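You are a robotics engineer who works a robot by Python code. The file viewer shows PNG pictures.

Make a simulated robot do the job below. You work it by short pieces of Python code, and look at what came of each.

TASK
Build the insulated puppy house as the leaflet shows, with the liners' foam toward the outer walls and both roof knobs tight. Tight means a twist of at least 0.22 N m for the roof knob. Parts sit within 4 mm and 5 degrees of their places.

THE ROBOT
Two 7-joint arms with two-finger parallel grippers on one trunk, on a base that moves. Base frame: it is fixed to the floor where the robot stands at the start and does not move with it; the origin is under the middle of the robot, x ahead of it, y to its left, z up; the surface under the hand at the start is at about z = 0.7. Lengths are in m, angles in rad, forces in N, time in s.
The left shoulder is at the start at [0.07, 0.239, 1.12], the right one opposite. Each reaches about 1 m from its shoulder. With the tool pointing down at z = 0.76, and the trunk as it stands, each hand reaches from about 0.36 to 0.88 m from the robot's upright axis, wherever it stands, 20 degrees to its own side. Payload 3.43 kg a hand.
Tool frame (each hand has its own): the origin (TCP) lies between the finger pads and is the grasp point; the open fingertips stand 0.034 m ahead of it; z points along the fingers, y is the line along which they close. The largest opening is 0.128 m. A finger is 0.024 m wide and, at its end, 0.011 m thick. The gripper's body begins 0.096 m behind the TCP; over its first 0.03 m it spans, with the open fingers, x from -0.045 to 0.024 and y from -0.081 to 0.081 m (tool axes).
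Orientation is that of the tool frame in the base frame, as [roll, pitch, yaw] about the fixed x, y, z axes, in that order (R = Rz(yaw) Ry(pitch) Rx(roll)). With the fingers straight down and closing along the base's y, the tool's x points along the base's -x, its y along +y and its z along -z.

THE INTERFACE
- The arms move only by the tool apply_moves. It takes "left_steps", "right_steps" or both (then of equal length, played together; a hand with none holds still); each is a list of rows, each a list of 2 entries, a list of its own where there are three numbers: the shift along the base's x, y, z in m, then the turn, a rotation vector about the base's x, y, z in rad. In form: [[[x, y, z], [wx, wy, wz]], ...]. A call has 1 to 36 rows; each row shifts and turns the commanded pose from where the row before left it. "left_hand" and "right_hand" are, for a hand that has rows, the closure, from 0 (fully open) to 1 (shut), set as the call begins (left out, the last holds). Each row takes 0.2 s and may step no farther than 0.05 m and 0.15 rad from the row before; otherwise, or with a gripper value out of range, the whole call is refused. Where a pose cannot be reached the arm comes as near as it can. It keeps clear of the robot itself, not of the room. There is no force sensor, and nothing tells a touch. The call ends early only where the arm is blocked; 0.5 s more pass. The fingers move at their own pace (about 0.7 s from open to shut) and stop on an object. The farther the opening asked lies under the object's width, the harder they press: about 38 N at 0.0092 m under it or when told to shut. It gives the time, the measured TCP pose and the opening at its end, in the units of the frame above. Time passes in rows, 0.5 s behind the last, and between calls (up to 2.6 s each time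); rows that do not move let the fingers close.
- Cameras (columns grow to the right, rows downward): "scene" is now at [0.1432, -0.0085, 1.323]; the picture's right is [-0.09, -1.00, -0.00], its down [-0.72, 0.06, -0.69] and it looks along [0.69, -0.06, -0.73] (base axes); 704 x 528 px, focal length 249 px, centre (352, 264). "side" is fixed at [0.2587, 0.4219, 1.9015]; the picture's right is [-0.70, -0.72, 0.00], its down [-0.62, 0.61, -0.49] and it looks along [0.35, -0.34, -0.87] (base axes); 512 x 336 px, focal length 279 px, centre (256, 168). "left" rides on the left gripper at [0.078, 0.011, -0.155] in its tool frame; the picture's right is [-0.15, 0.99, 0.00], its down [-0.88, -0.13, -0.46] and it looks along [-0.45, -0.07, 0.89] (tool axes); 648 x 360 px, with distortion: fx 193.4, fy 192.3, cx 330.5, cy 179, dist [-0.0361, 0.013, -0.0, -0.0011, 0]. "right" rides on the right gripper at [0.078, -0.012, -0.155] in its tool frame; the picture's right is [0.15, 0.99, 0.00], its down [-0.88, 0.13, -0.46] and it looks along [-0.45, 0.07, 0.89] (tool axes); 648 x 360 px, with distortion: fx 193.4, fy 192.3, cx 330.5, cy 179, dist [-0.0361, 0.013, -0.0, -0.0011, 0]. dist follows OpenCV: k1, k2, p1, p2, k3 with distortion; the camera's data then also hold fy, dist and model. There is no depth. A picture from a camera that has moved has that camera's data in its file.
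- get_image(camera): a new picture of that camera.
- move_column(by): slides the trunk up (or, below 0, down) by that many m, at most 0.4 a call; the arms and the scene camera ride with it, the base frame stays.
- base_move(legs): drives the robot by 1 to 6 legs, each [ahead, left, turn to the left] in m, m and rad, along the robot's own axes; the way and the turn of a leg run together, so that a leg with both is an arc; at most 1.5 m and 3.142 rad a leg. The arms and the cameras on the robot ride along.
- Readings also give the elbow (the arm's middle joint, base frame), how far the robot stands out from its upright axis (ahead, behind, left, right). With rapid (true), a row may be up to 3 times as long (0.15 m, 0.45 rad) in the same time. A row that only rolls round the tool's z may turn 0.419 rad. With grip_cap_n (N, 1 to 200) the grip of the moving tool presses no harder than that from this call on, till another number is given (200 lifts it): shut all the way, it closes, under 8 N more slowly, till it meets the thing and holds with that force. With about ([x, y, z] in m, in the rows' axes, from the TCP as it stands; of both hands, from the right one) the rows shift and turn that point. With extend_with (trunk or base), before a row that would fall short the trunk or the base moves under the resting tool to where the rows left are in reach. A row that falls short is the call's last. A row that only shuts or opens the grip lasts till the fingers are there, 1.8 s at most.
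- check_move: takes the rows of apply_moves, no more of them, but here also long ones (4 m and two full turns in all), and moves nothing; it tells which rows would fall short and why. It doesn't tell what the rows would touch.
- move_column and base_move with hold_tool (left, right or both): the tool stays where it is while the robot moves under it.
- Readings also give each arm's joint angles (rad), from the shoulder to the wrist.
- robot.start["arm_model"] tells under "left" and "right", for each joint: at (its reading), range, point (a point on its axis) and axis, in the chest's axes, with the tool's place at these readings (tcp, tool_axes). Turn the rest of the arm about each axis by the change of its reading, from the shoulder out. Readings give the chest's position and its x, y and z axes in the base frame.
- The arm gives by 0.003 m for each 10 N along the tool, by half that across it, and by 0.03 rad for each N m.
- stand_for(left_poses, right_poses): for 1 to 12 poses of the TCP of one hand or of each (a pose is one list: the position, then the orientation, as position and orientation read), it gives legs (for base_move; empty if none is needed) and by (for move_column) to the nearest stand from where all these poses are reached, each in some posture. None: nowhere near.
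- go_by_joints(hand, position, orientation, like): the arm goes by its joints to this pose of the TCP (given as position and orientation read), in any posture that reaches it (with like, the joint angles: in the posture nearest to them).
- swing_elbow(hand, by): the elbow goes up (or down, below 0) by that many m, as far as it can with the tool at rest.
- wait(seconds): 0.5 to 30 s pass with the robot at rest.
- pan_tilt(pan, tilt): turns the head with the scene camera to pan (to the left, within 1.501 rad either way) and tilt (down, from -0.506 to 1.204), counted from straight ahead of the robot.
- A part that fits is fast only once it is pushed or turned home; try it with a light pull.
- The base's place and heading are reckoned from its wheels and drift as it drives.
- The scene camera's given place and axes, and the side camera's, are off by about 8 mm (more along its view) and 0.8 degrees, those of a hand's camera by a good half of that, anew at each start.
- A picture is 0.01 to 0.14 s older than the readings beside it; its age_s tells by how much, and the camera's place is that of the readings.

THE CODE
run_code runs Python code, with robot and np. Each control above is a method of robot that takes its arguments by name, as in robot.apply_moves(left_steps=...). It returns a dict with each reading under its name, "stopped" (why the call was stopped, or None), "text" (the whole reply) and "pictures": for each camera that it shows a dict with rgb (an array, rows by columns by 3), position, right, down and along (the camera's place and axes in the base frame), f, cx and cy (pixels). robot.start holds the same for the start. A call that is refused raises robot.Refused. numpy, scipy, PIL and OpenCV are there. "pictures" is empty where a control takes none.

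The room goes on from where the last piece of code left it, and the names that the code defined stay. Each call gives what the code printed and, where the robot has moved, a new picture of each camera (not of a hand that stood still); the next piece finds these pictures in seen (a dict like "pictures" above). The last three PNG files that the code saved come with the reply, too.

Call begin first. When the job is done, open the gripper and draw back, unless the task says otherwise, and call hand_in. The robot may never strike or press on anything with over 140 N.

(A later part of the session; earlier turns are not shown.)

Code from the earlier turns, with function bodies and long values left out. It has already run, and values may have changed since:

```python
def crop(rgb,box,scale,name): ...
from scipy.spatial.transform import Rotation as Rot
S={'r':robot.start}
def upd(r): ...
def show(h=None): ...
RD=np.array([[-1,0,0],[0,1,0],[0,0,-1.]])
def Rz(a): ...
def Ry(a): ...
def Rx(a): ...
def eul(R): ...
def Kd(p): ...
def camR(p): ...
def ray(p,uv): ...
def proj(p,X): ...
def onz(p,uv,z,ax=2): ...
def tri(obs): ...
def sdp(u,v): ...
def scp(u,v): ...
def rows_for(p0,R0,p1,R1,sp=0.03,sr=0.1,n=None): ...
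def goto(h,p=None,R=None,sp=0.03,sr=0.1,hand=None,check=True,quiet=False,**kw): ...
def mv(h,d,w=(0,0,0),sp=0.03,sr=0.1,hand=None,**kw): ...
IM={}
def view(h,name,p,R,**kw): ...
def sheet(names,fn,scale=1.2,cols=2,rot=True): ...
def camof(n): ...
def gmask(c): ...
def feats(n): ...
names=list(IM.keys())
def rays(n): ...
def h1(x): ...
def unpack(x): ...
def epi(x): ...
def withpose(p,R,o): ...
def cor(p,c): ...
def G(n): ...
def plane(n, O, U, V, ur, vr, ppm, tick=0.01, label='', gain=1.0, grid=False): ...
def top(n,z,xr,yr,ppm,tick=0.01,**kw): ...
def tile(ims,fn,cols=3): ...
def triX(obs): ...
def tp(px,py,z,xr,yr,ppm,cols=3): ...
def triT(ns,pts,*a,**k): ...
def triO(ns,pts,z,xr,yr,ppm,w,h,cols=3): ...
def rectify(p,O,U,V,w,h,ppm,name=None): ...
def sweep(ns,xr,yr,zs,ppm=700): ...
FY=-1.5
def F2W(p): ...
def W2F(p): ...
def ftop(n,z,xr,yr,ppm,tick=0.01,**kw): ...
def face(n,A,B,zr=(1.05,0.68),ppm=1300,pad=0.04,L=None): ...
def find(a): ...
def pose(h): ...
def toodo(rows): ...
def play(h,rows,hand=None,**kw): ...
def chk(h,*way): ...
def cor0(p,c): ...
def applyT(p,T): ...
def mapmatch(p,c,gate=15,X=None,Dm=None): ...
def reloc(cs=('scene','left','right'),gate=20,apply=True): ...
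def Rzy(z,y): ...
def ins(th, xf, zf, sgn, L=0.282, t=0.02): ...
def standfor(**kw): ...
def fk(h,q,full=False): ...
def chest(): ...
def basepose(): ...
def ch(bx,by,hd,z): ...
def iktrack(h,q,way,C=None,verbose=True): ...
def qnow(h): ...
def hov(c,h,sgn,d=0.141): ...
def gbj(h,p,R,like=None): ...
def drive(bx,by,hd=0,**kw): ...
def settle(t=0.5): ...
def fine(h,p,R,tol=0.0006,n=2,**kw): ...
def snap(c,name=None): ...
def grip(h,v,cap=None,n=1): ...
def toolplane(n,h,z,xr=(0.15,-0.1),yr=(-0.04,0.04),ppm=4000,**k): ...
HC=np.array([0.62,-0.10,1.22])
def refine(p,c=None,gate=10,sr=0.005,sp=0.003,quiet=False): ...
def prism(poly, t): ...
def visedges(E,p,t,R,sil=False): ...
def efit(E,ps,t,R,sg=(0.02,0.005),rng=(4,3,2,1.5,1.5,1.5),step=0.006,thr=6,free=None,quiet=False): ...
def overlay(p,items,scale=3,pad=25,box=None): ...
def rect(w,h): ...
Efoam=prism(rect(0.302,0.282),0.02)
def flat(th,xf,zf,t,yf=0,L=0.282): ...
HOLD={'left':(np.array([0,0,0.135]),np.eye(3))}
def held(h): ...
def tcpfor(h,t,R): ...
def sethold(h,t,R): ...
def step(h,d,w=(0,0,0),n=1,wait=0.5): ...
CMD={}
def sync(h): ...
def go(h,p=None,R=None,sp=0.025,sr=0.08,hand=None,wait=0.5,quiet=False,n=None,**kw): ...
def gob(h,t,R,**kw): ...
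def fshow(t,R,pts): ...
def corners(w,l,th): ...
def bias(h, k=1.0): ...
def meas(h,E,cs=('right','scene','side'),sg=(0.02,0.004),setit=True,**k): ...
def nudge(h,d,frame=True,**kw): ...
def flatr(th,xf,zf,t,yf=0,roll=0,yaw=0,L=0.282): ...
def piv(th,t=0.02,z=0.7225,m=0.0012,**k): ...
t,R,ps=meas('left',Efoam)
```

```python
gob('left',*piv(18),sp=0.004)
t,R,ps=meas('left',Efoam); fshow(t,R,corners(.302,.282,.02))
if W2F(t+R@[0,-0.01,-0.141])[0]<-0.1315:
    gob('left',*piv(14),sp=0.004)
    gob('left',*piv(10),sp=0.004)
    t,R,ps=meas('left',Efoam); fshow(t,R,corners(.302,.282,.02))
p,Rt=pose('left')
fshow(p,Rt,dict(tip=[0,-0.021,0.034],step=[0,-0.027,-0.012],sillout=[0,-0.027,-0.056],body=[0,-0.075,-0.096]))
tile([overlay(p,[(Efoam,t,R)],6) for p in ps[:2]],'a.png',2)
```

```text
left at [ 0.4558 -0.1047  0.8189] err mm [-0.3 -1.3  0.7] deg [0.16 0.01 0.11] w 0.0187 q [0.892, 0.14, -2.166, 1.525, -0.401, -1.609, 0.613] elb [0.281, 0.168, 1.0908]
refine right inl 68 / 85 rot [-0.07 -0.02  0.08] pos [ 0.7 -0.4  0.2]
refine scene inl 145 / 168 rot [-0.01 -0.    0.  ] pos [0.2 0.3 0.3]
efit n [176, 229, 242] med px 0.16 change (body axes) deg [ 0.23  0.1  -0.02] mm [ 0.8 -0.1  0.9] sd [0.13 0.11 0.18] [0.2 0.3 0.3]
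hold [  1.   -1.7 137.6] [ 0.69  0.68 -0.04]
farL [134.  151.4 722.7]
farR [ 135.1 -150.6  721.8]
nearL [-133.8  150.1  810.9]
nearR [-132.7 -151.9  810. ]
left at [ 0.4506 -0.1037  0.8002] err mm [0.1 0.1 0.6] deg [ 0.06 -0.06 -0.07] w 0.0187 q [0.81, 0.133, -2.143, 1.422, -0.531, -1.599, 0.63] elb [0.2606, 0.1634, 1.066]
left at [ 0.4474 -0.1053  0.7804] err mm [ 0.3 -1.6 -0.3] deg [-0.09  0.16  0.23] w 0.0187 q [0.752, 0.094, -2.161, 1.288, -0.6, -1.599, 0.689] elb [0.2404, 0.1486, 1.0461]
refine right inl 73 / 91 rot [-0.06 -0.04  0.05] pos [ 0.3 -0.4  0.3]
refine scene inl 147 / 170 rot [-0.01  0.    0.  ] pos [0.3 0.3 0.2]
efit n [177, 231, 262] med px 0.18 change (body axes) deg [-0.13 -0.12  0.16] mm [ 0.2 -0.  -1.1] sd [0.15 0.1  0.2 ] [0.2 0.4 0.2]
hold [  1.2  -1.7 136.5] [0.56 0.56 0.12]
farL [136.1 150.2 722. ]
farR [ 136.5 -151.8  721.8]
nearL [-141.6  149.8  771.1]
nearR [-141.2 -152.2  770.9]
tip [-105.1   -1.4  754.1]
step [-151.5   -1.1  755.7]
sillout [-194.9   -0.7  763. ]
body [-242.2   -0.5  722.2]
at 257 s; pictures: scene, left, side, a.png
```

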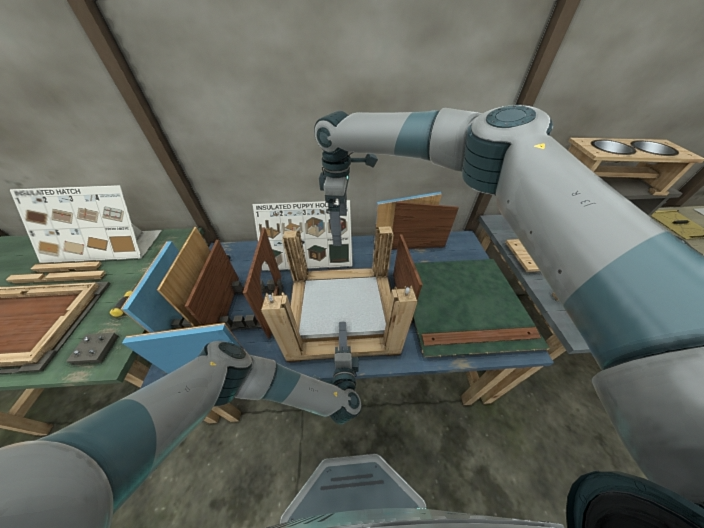

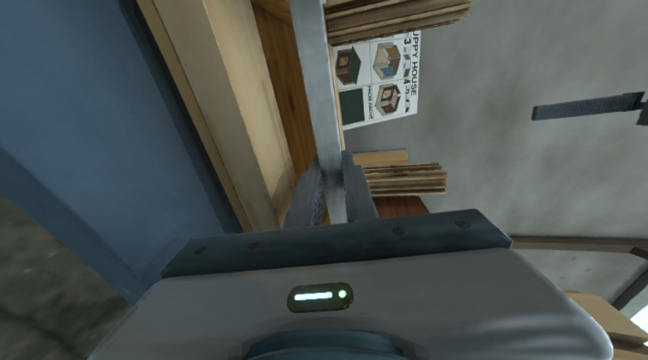

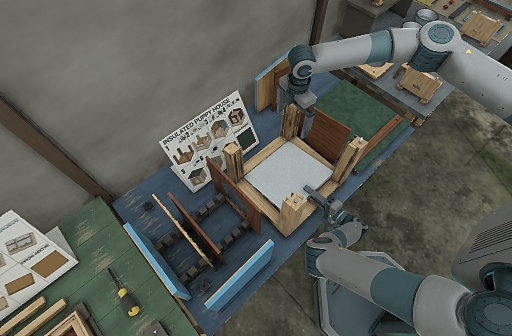

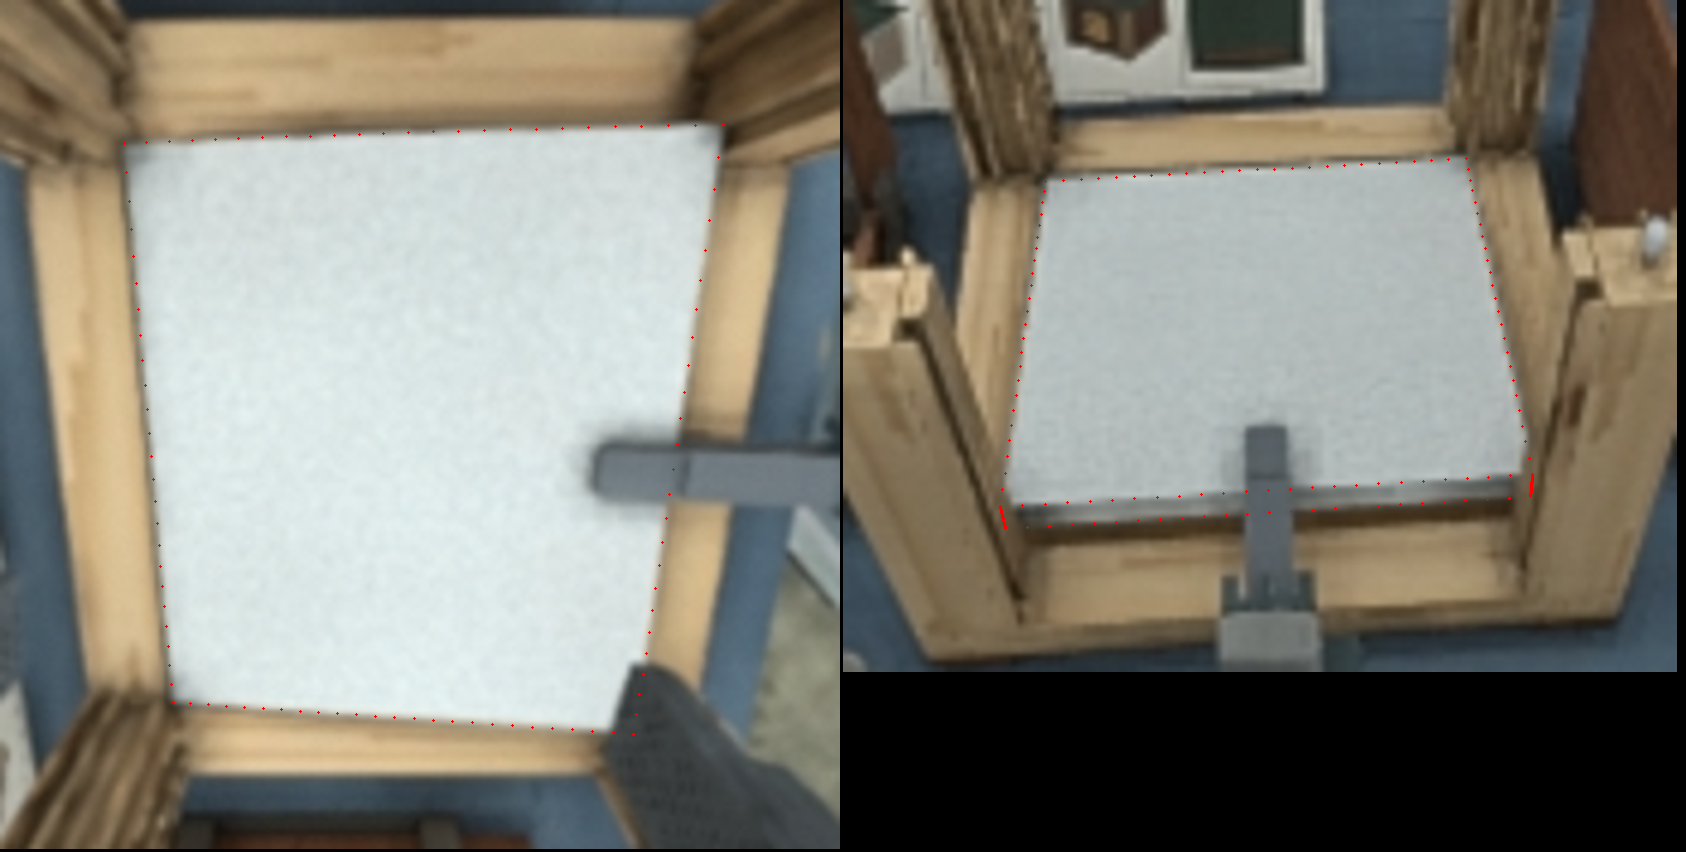

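```python
nudge('left',[0.0005,0.0008,0],sp=0.002)
grip('left',0.785,n=2)
p,Rt=CMD['left']
go('left',p-0.025*Rt[:,2],sp=0.004)
snap('scene','s0')
go('left',p-0.06*Rt[:,2],sp=0.004)
ps=[refine(snap('right')),refine(snap('scene')),snap('side')]
t,R=efit(Efoam,ps,*flat(2.5,0.14,0.721,0.02),sg=(0.05,0.006),rng=(5,4,3,2,1.5,1.5));fshow(t,R,corners(.302,.282,.02))
tile([overlay(p,[(Efoam,t,R)],6) for p in ps[:2]],'a.png',2)
```

```text
left at [ 0.4467 -0.1035  0.7798] err mm [-1.  -0.6 -0.9] deg [0.08 0.04 0.06] w 0.0187 q [0.754, 0.099, -2.161, 1.293, -0.604, -1.599, 0.688] elb [0.2409, 0.1496, 1.0472]
left width 0.0276 [ 0.448  -0.1033  0.781 ]
left at [ 0.4225 -0.1014  0.7844] err mm [-0.5  0.5 -0.4] deg [0.13 0.04 0.17] w 0.0276 q [0.709, 0.131, -2.114, 1.351, -0.668, -1.627, 0.634] elb [0.2274, 0.1641, 1.0392]
left at [ 0.3884 -0.1004  0.7913] err mm [-0.1  0.2  0.9] deg [ 0.07 -0.25  0.11] w 0.0276 q [0.651, 0.162, -2.075, 1.431, -0.747, -1.679, 0.565] elb [0.209, 0.1735, 1.0219]
refine right inl 70 / 85 rot [-0.03 -0.05  0.06] pos [ 0.3 -0.6  0.2]
refine scene inl 132 / 160 rot [-0.02 -0.   -0.01] pos [0.2 0.5 0.2]
efit n [181, 203, 256] med px 0.42 change (body axes) deg [-0.44  0.22  1.48] mm [-2.2 -8.1  3.1] sd [0.24 0.14 0.3 ] [0.2 0.5 0.3]
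farL [142.4 149.6 717.8]
farR [ 143.3 -152.3  709.9]
nearL [-139.4  148.5  727.9]
nearR [-138.6 -153.4  720. ]
at 264 s; pictures: scene, left, side, a.png
```

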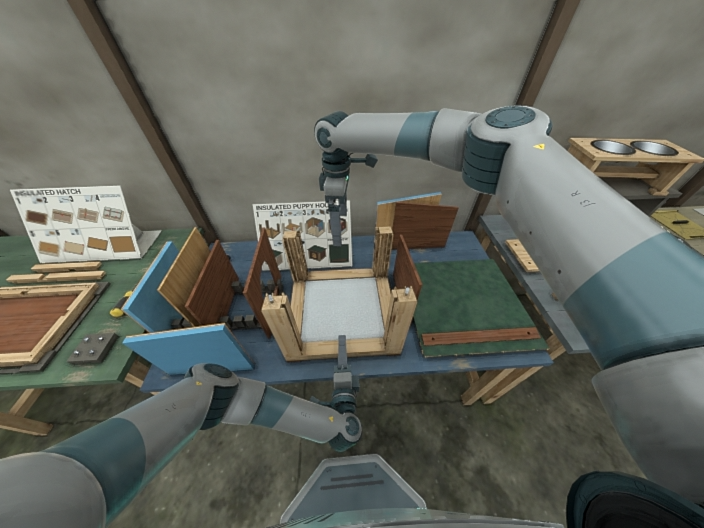

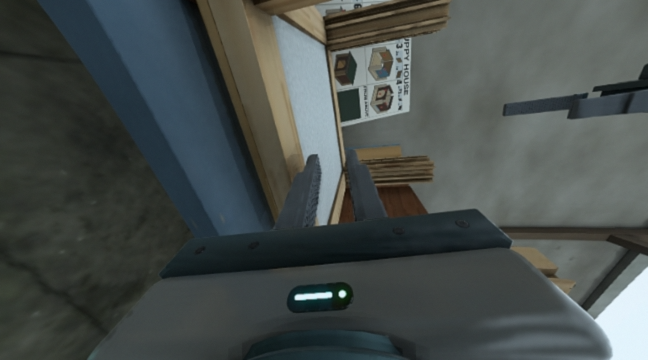

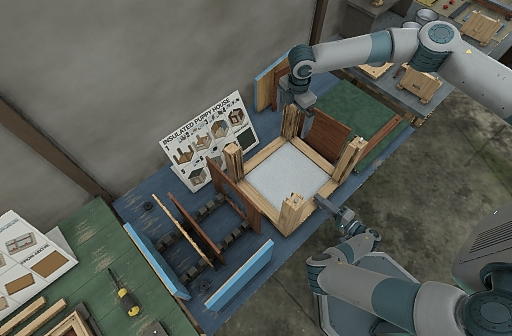

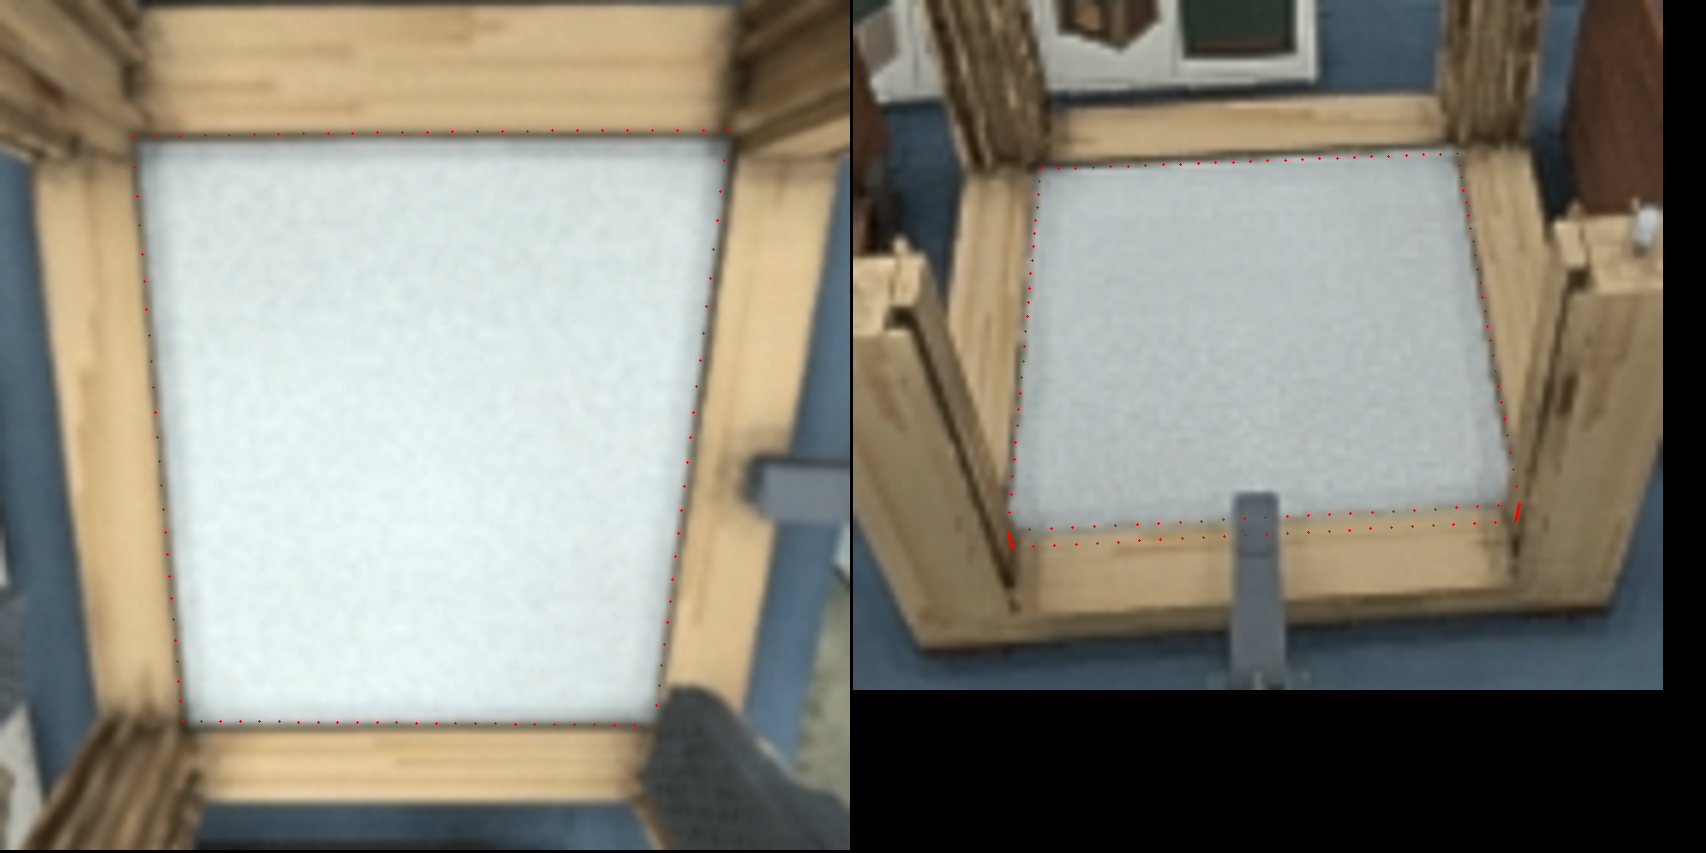

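```python
go('right',[0.55,-0.45,1.28],Rz(60)@RD,quiet=True,wait=0)
p,Rt=CMD['left']
go('left',[0.37,-0.10,0.86],Rz(FY)@Rzy([np.cos(.4),0,-np.sin(.4)],[np.sin(.4),0,np.cos(.4)]),sp=0.02,wait=0)
go('left',[0.42,-0.10,1.16],Ry(-50)@Rz(-90)@RD,sp=0.03,wait=0)
go('left',[0.48,0.30,1.25],Rz(-45)@RD,sp=0.04,sr=0.12,hand=0.65)
for n in names: IM[n]['cam']=camof(n)
def trap(w,h1,h2): return [(-w/2,0),(w/2,0),(w/2,-h2),(-w/2,-h1)]   # origin: bottom centre, z down
def best(E,t,R,ns,**k):
    t,R=efit(E,[IM[n] for n in ns],np.array(t,float),R,sg=(0.03,0.006),rng=(4,3,2,1.5,1.2,1.2,1.0),**k)
    print(np.round(t,4),'yaw/lean',np.round(Rot.from_matrix(R@RD.T).as_euler('xyz',degrees=True),2)); return t,R
PAN={}
def addp(name,poly,th,t,yaw,ns):
    E=prism(poly,th);print(name);t,R=best(E,t,Rz(yaw)@RD,ns);PAN[name]=dict(E=E,t=t,R=R,poly=poly,th=th)
    return [overlay(IM[n],[(E,t,R)],4) for n in ns[:3]]
ims=addp('floor',trap(0.282,0.302,0.302),0.006,[0.647,0.399,0.709],-1.5,['l7','l5','l9','l4','l6','l8','l17','scene1'])
tile(ims,'a.png',3)
```

```text
left at [ 0.3691 -0.1021  0.8581] err mm [-0.9 -2.1 -1.9] deg [ 0.05 -0.16  0.01] w 0.0276 q [0.745, 0.251, -1.981, 1.845, -0.51, -1.754, 0.335] elb [0.2369, 0.2135, 1.0535]
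left at [ 0.4213 -0.1029  1.1619] err mm [ 1.3 -2.9  1.9] deg [-0.06 -0.28 -0.06] w 0.0276 q [1.508, 0.225, -1.723, 2.332, 0.632, -1.932, 0.435] elb [0.385, 0.1967, 1.3438]
left at [0.4776 0.3013 1.2514] err mm [-2.4  1.3  1.4] deg [ 0.39  0.26 -0.08] w 0.0447 q [1.799, 1.038, -1.571, 1.73, 1.712, -1.751, -0.075] elb [0.2047, 0.4879, 1.427]
floor
efit n [206, 189, 179, 131, 192, 101, 57, 198] med px 0.21 change (body axes) deg [ 1.16 -0.02 -0.01] mm [ 1.9 -6.8 -4.3] sd [0.05 0.06 0.04] [0.2 0.2 0.2]
[0.6449 0.3923 0.7133] yaw/lean [-1.16 -0.02 -1.49]
at 276 s; pictures: scene, right, left, side
```

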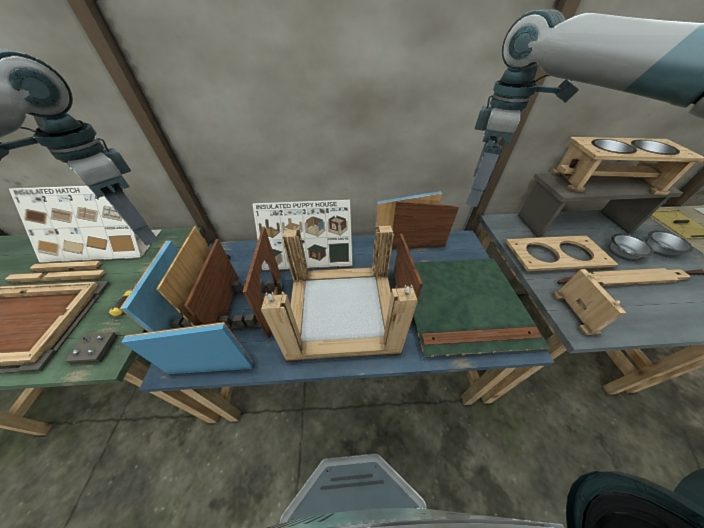

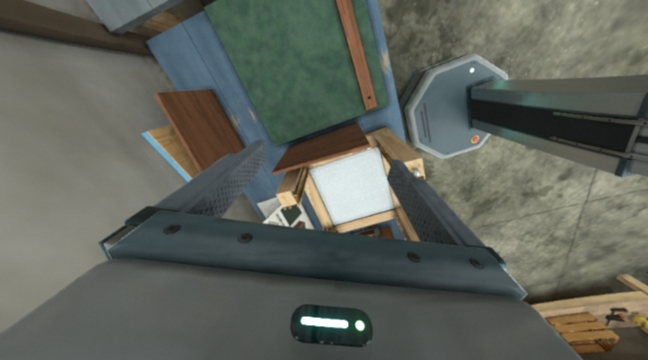

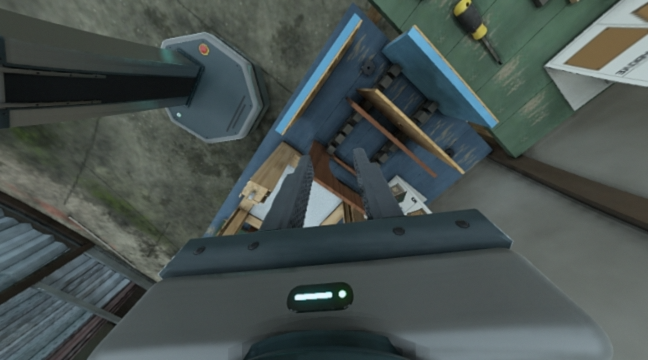

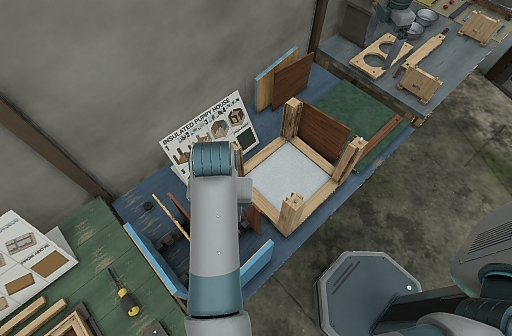

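View /workdir/runs/start0/a.png

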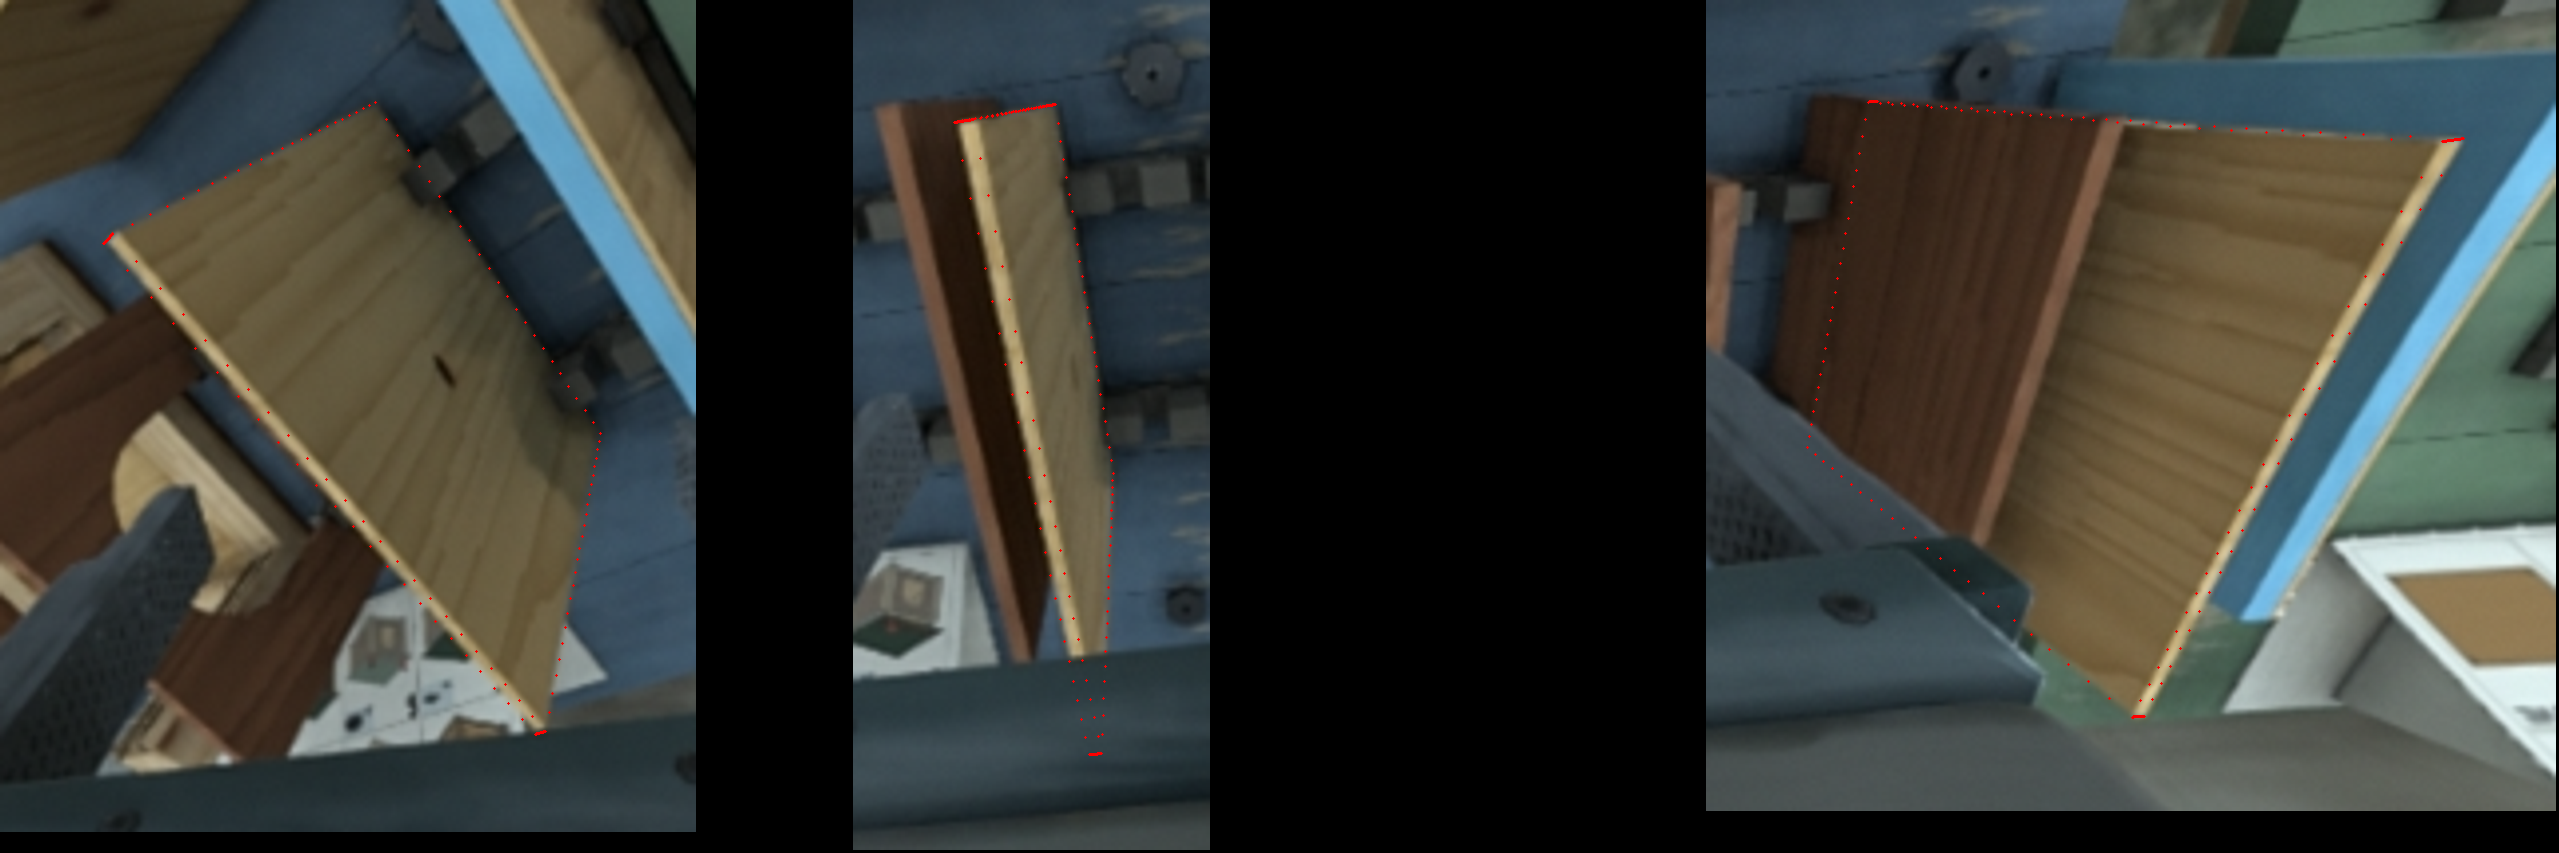

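```python
def station(bx,by,hd=0,cs=('scene','left','right')):
    drive(bx,by,hd); reloc(cs,gate=25); reloc(cs,gate=6); sync('left');sync('right'); print('base',basepose())
station(0.0,0.0)
P_=PAN['floor']; topc=P_['t']+P_['R']@[0,0,-0.302]; print(topc)
go('left',topc-0.11*P_['R'][:,2],P_['R'],sp=0.035,sr=0.1)
bias('left');go('left',topc-0.10*P_['R'][:,2],P_['R'])
p=snap('left','t0'); p2=refine(p)
tile([top(q,topc[2],(0.48,0.82),(0.36,0.44),3000,tick=0.01) for q in (p,p2)],'b.png',2)
```

```text
base [ 0.0041 -0.0008 -0.0131]
reloc n [262, 98, 49] med px 0.19 yaw deg 0.021 shift mm [-2.1  -2.24]
reloc n [247, 89, 47] med px 0.17 yaw deg 0.004 shift mm [0.02 0.04]
base [ 0.002  -0.0033  0.012 ]
[0.645  0.3984 1.0152]
left at [0.6453 0.4003 1.1232] err mm [ 0.3 -0.3 -2. ] deg [ 0.38 -0.28  0.09] w 0.0447 q [1.593, 0.972, -1.634, 1.581, 1.59, -1.51, 0.59] elb [0.3515, 0.5699, 1.379]
left at [0.6457 0.4007 1.116 ] err mm [0.7 0.3 0.8] deg [-0.25 -0.15  0.21] w 0.0447 q [1.578, 0.972, -1.632, 1.574, 1.59, -1.496, 0.581] elb [0.3489, 0.5688, 1.3749]
refine left inl 64 / 91 rot [0.   0.07 0.08] pos [2.4 1.3 0.7]
at 283 s; pictures: scene, right, left, side, b.png
```

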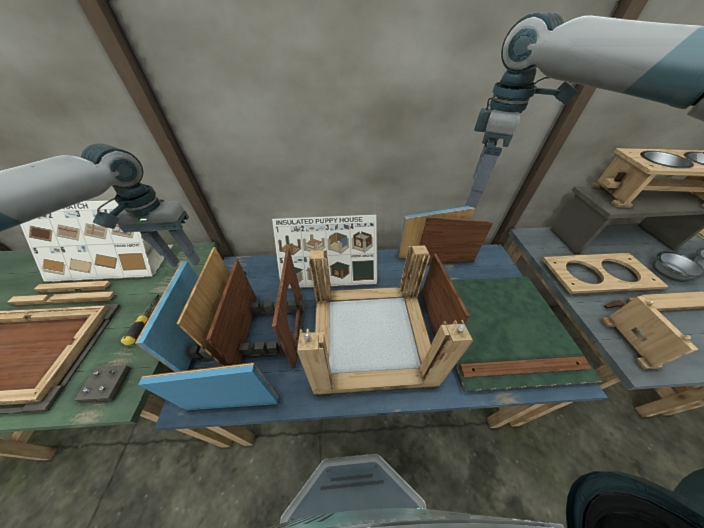

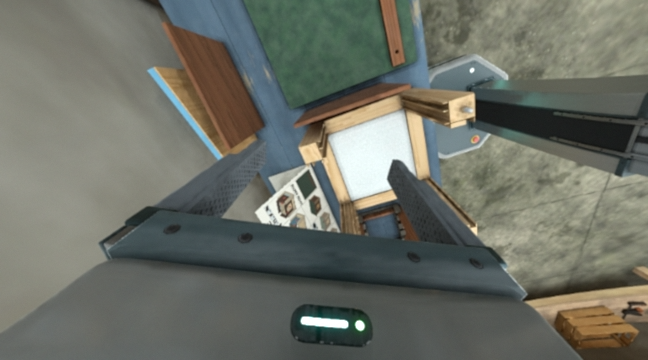

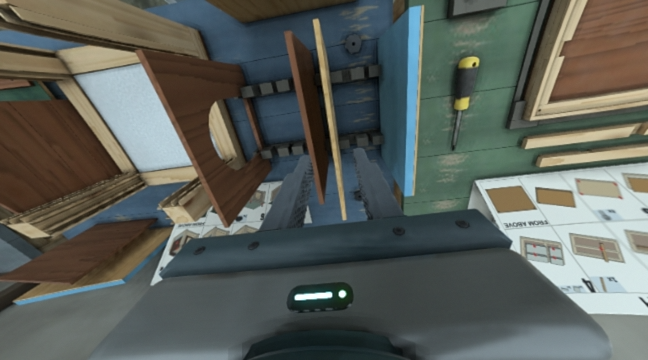

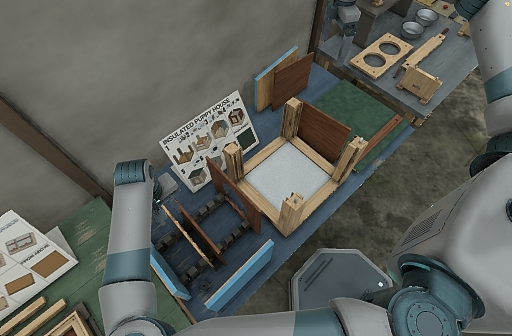

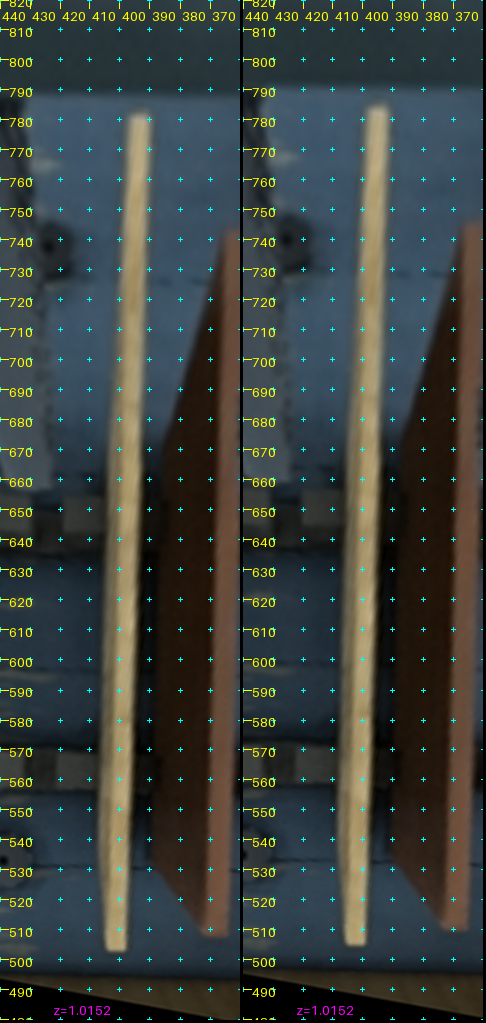

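```python
Rp=P_['R']; g=np.array([0.6435,0.3953,1.012])+0.025*Rp[:,2]
go('left',g-0.07*Rp[:,2],Rp,hand=0.77)
go('left',g,Rp,sp=0.012)
grip('left',0.88)
grip('left',1.0,cap=200,n=4)
snap('left','t0')
go('left',g-0.012*Rp[:,2],sp=0.004); settle(2)
snap('left','t1');snap('scene','s1')
tile([toolplane(n,'left',-0.025) for n in('t0','t1')],'b.png',3)
```

```text
left at [0.6429 0.3931 1.058 ] err mm [-0.6 -3.1  1. ] deg [-0.25 -0.03  0.21] w 0.0298 q [1.482, 0.958, -1.642, 1.569, 1.536, -1.408, 0.595] elb [0.3554, 0.5639, 1.3486]
left at [0.6424 0.3946 0.9888] err mm [-1.1 -0.2  1.8] deg [-0.25 -0.03  0.21] w 0.0298 q [1.407, 0.932, -1.698, 1.52, 1.501, -1.29, 0.583] elb [0.36, 0.5595, 1.318]
left width 0.016 [0.6425 0.3929 0.9898]
left width 0.0059 [0.642  0.3951 0.988 ]
left at [0.6432 0.3952 0.9994] err mm [-0.3  0.2  0.4] deg [0.27 0.01 0.03] w 0.0059 q [1.424, 0.934, -1.693, 1.529, 1.503, -1.316, 0.586] elb [0.3583, 0.561, 1.3229]
at 293 s; pictures: scene, left, side, b.png
```

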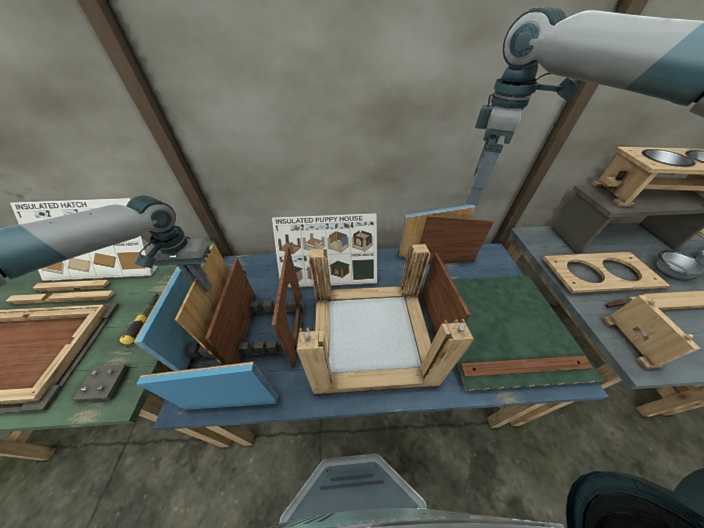

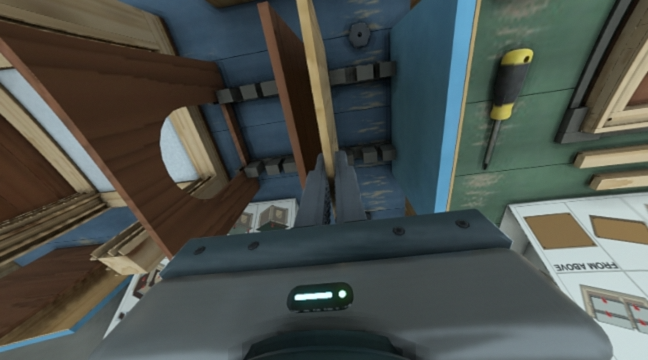

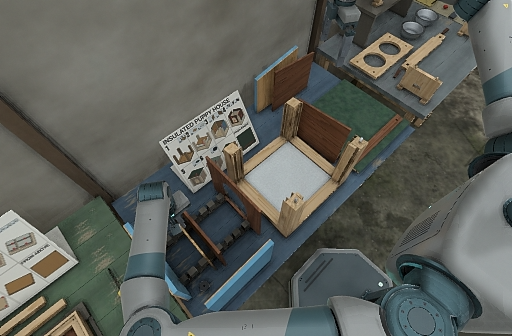

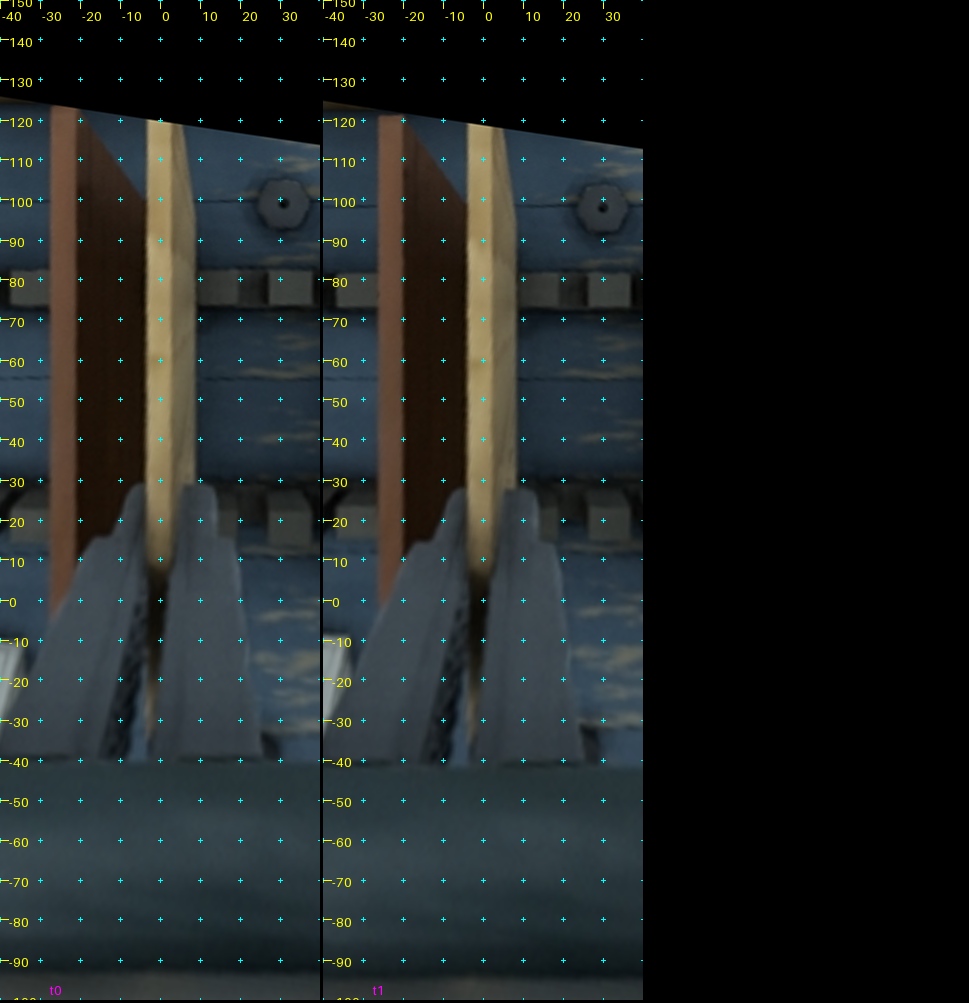

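```python
def holding(h,lo=0.004):
    w=S['r'][h+'_grip_width']
    if w<lo: raise RuntimeError('lost part, width %.4f'%w)
for d in (0.06,0.14,0.24,0.32):
    go('left',g-d*Rp[:,2],sp=0.012 if d<0.1 else 0.016,quiet=True); holding('left')
HOLD['left']=(np.array([0,0,0.126]),np.eye(3))
chk('left',[0.60,0.36,1.38],Rz(-20)@RD,[0.58,0.30,1.38],Rz(-90)@RD,[0.56,0.26,1.36],Ry(-50)@Rz(-90)@RD)
go('left',[0.60,0.36,1.38],Rz(-20)@RD,sp=0.015,sr=0.07); holding('left')
go('left',[0.58,0.30,1.38],Rz(-90)@RD,sp=0.015,sr=0.07); holding('left')
go('left',[0.58,0.26,1.36],Ry(-50)@Rz(-90)@RD,sp=0.015,sr=0.06); holding('left')
station(-0.112,-0.105,cs=('scene','right'))
```

```text
left 10 rows: every row is in reach
left at [0.5986 0.3587 1.3808] err mm [-1.4 -1.3  0.8] deg [-0.36  0.44 -0.02] w 0.0059 q [2.086, 0.894, -1.672, 1.58, 1.908, -1.864, 0.377] elb [0.3378, 0.5464, 1.5131]
left at [0.5804 0.2991 1.382 ] err mm [ 0.4 -0.9  2. ] deg [0.11 0.44 0.02] w 0.0059 q [2.086, 0.834, -1.649, 1.684, 1.958, -1.833, -0.677] elb [0.3563, 0.5289, 1.5233]
left at [0.5803 0.2599 1.3625] err mm [ 0.3 -0.1  2.5] deg [ 0.    0.35 -0.15] w 0.0059 q [2.066, 1.019, -1.644, 2.384, 1.147, -1.452, -0.173] elb [0.3059, 0.5818, 1.4874]
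base [-0.1152 -0.1047 -0.6182]
reloc n [209, 38] med px 0.13 yaw deg 0.118 shift mm [2.2  2.49]
reloc n [198, 28] med px 0.12 yaw deg 0.000 shift mm [0.12 0.21]
base [-0.1128 -0.1034 -0.4996]
at 317 s; pictures: scene, right, left, side
```

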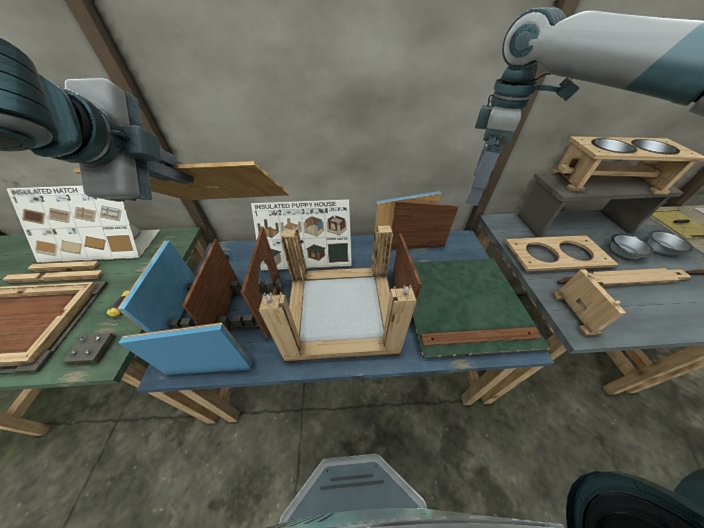

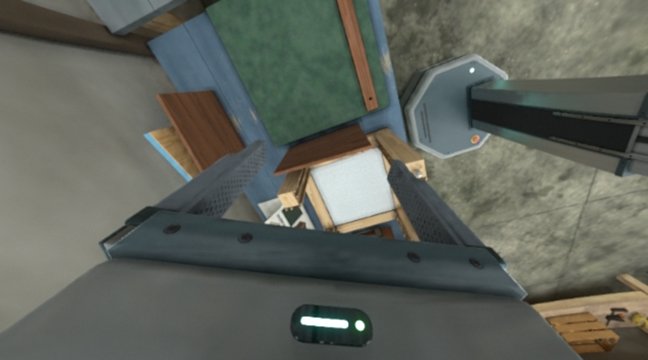

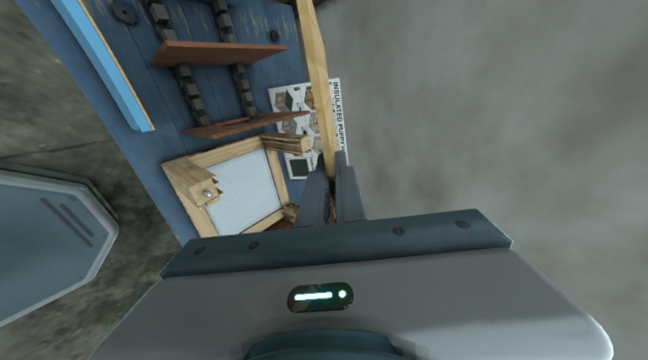

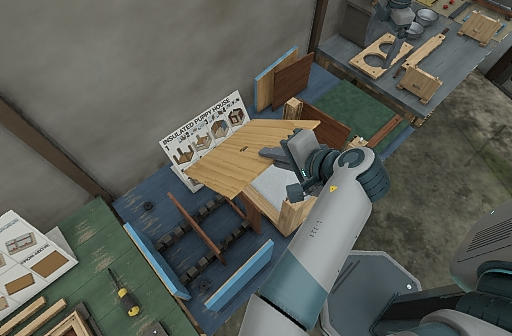

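```python
Efl_l=prism(rect(0.282,0.302),0.006); Efl=prism(rect(0.302,0.282),0.006)
pl,Rl=hov(HC,'left',1,0.126); pr0,Rr=hov(HC,'right',-1,0.215)
a=chk('left',pl,Rl); b=chk('right',[0.46,-0.45,1.28],Ry(-45)@Rz(90)@RD,pr0+[0,-0.05,0],Rr,pr0,Rr,*hov(HC,'right',-1,0.135))
if a and b:
    go('left',pl,Rl,sp=0.015,sr=0.06); holding('left')
    go('right',[0.46,-0.45,1.28],Ry(-45)@Rz(90)@RD,hand=0.66,wait=0,quiet=True)
    go('right',pr0+[0,-0.05,0],Rr,wait=0,quiet=True)
    go('right',pr0,Rr)
    t,R,ps=meas('left',Efl_l,cs=('scene','side','right'),sg=(0.03,0.005))
    print(t,Rot.from_matrix(R@Rl.T).as_rotvec(degrees=True))
    def hplane(n,dz=0.003,ppm=1800): return plane(n,t+[0,0,dz],R[:,0],R[:,2],(0.22,-0.22),(0.2,-0.22),ppm,0.02)
    tile([hplane(ps[0]),hplane(ps[1])],'a.png',2)
    tile([overlay(ps[2],[(Efl_l,t,R)],4)],'b.png',1)
```

```text
left 4 rows: every row is in reach
right 10 rows: every row is in reach
left at [ 0.5335 -0.0106  1.2189] err mm [ 2.6  0.3 -1.1] deg [ 0.13 -0.44 -0.06] w 0.0059 q [1.134, 0.942, -1.464, 2.159, -0.497, -0.442, 0.152] elb [0.2212, 0.4577, 1.2529]
right at [ 0.4655 -0.253   1.219 ] err mm [-2.5 -1.  -1. ] deg [0.07 0.09 0.21] w 0.0433 q [1.143, 1.134, -1.546, 2.32, -0.691, -0.436, 0.339] elb [0.145, -0.72, 1.2801]
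refine scene inl 117 / 138 rot [ 0.   -0.01 -0.01] pos [-0.5 -0.1  0.1]
refine right inl 109 / 137 rot [-0.08 -0.07 -0.02] pos [ 1.6  1.5 -0.3]
efit n [266, 227, 160] med px 0.23 change (body axes) deg [ 0.04  0.1  -0.07] mm [-1.6  0.5  1.8] sd [0.06 0.12 0.05] [0.3 0.1 0.3]
hold [ -1.6   0.5 127.8] [ 0.04  0.1  -0.07]
[ 0.6225 -0.1024  1.22  ] [ 0.2353 -0.2382  0.037 ]
at 332 s; pictures: scene, right, left, side, a.png, b.png
```

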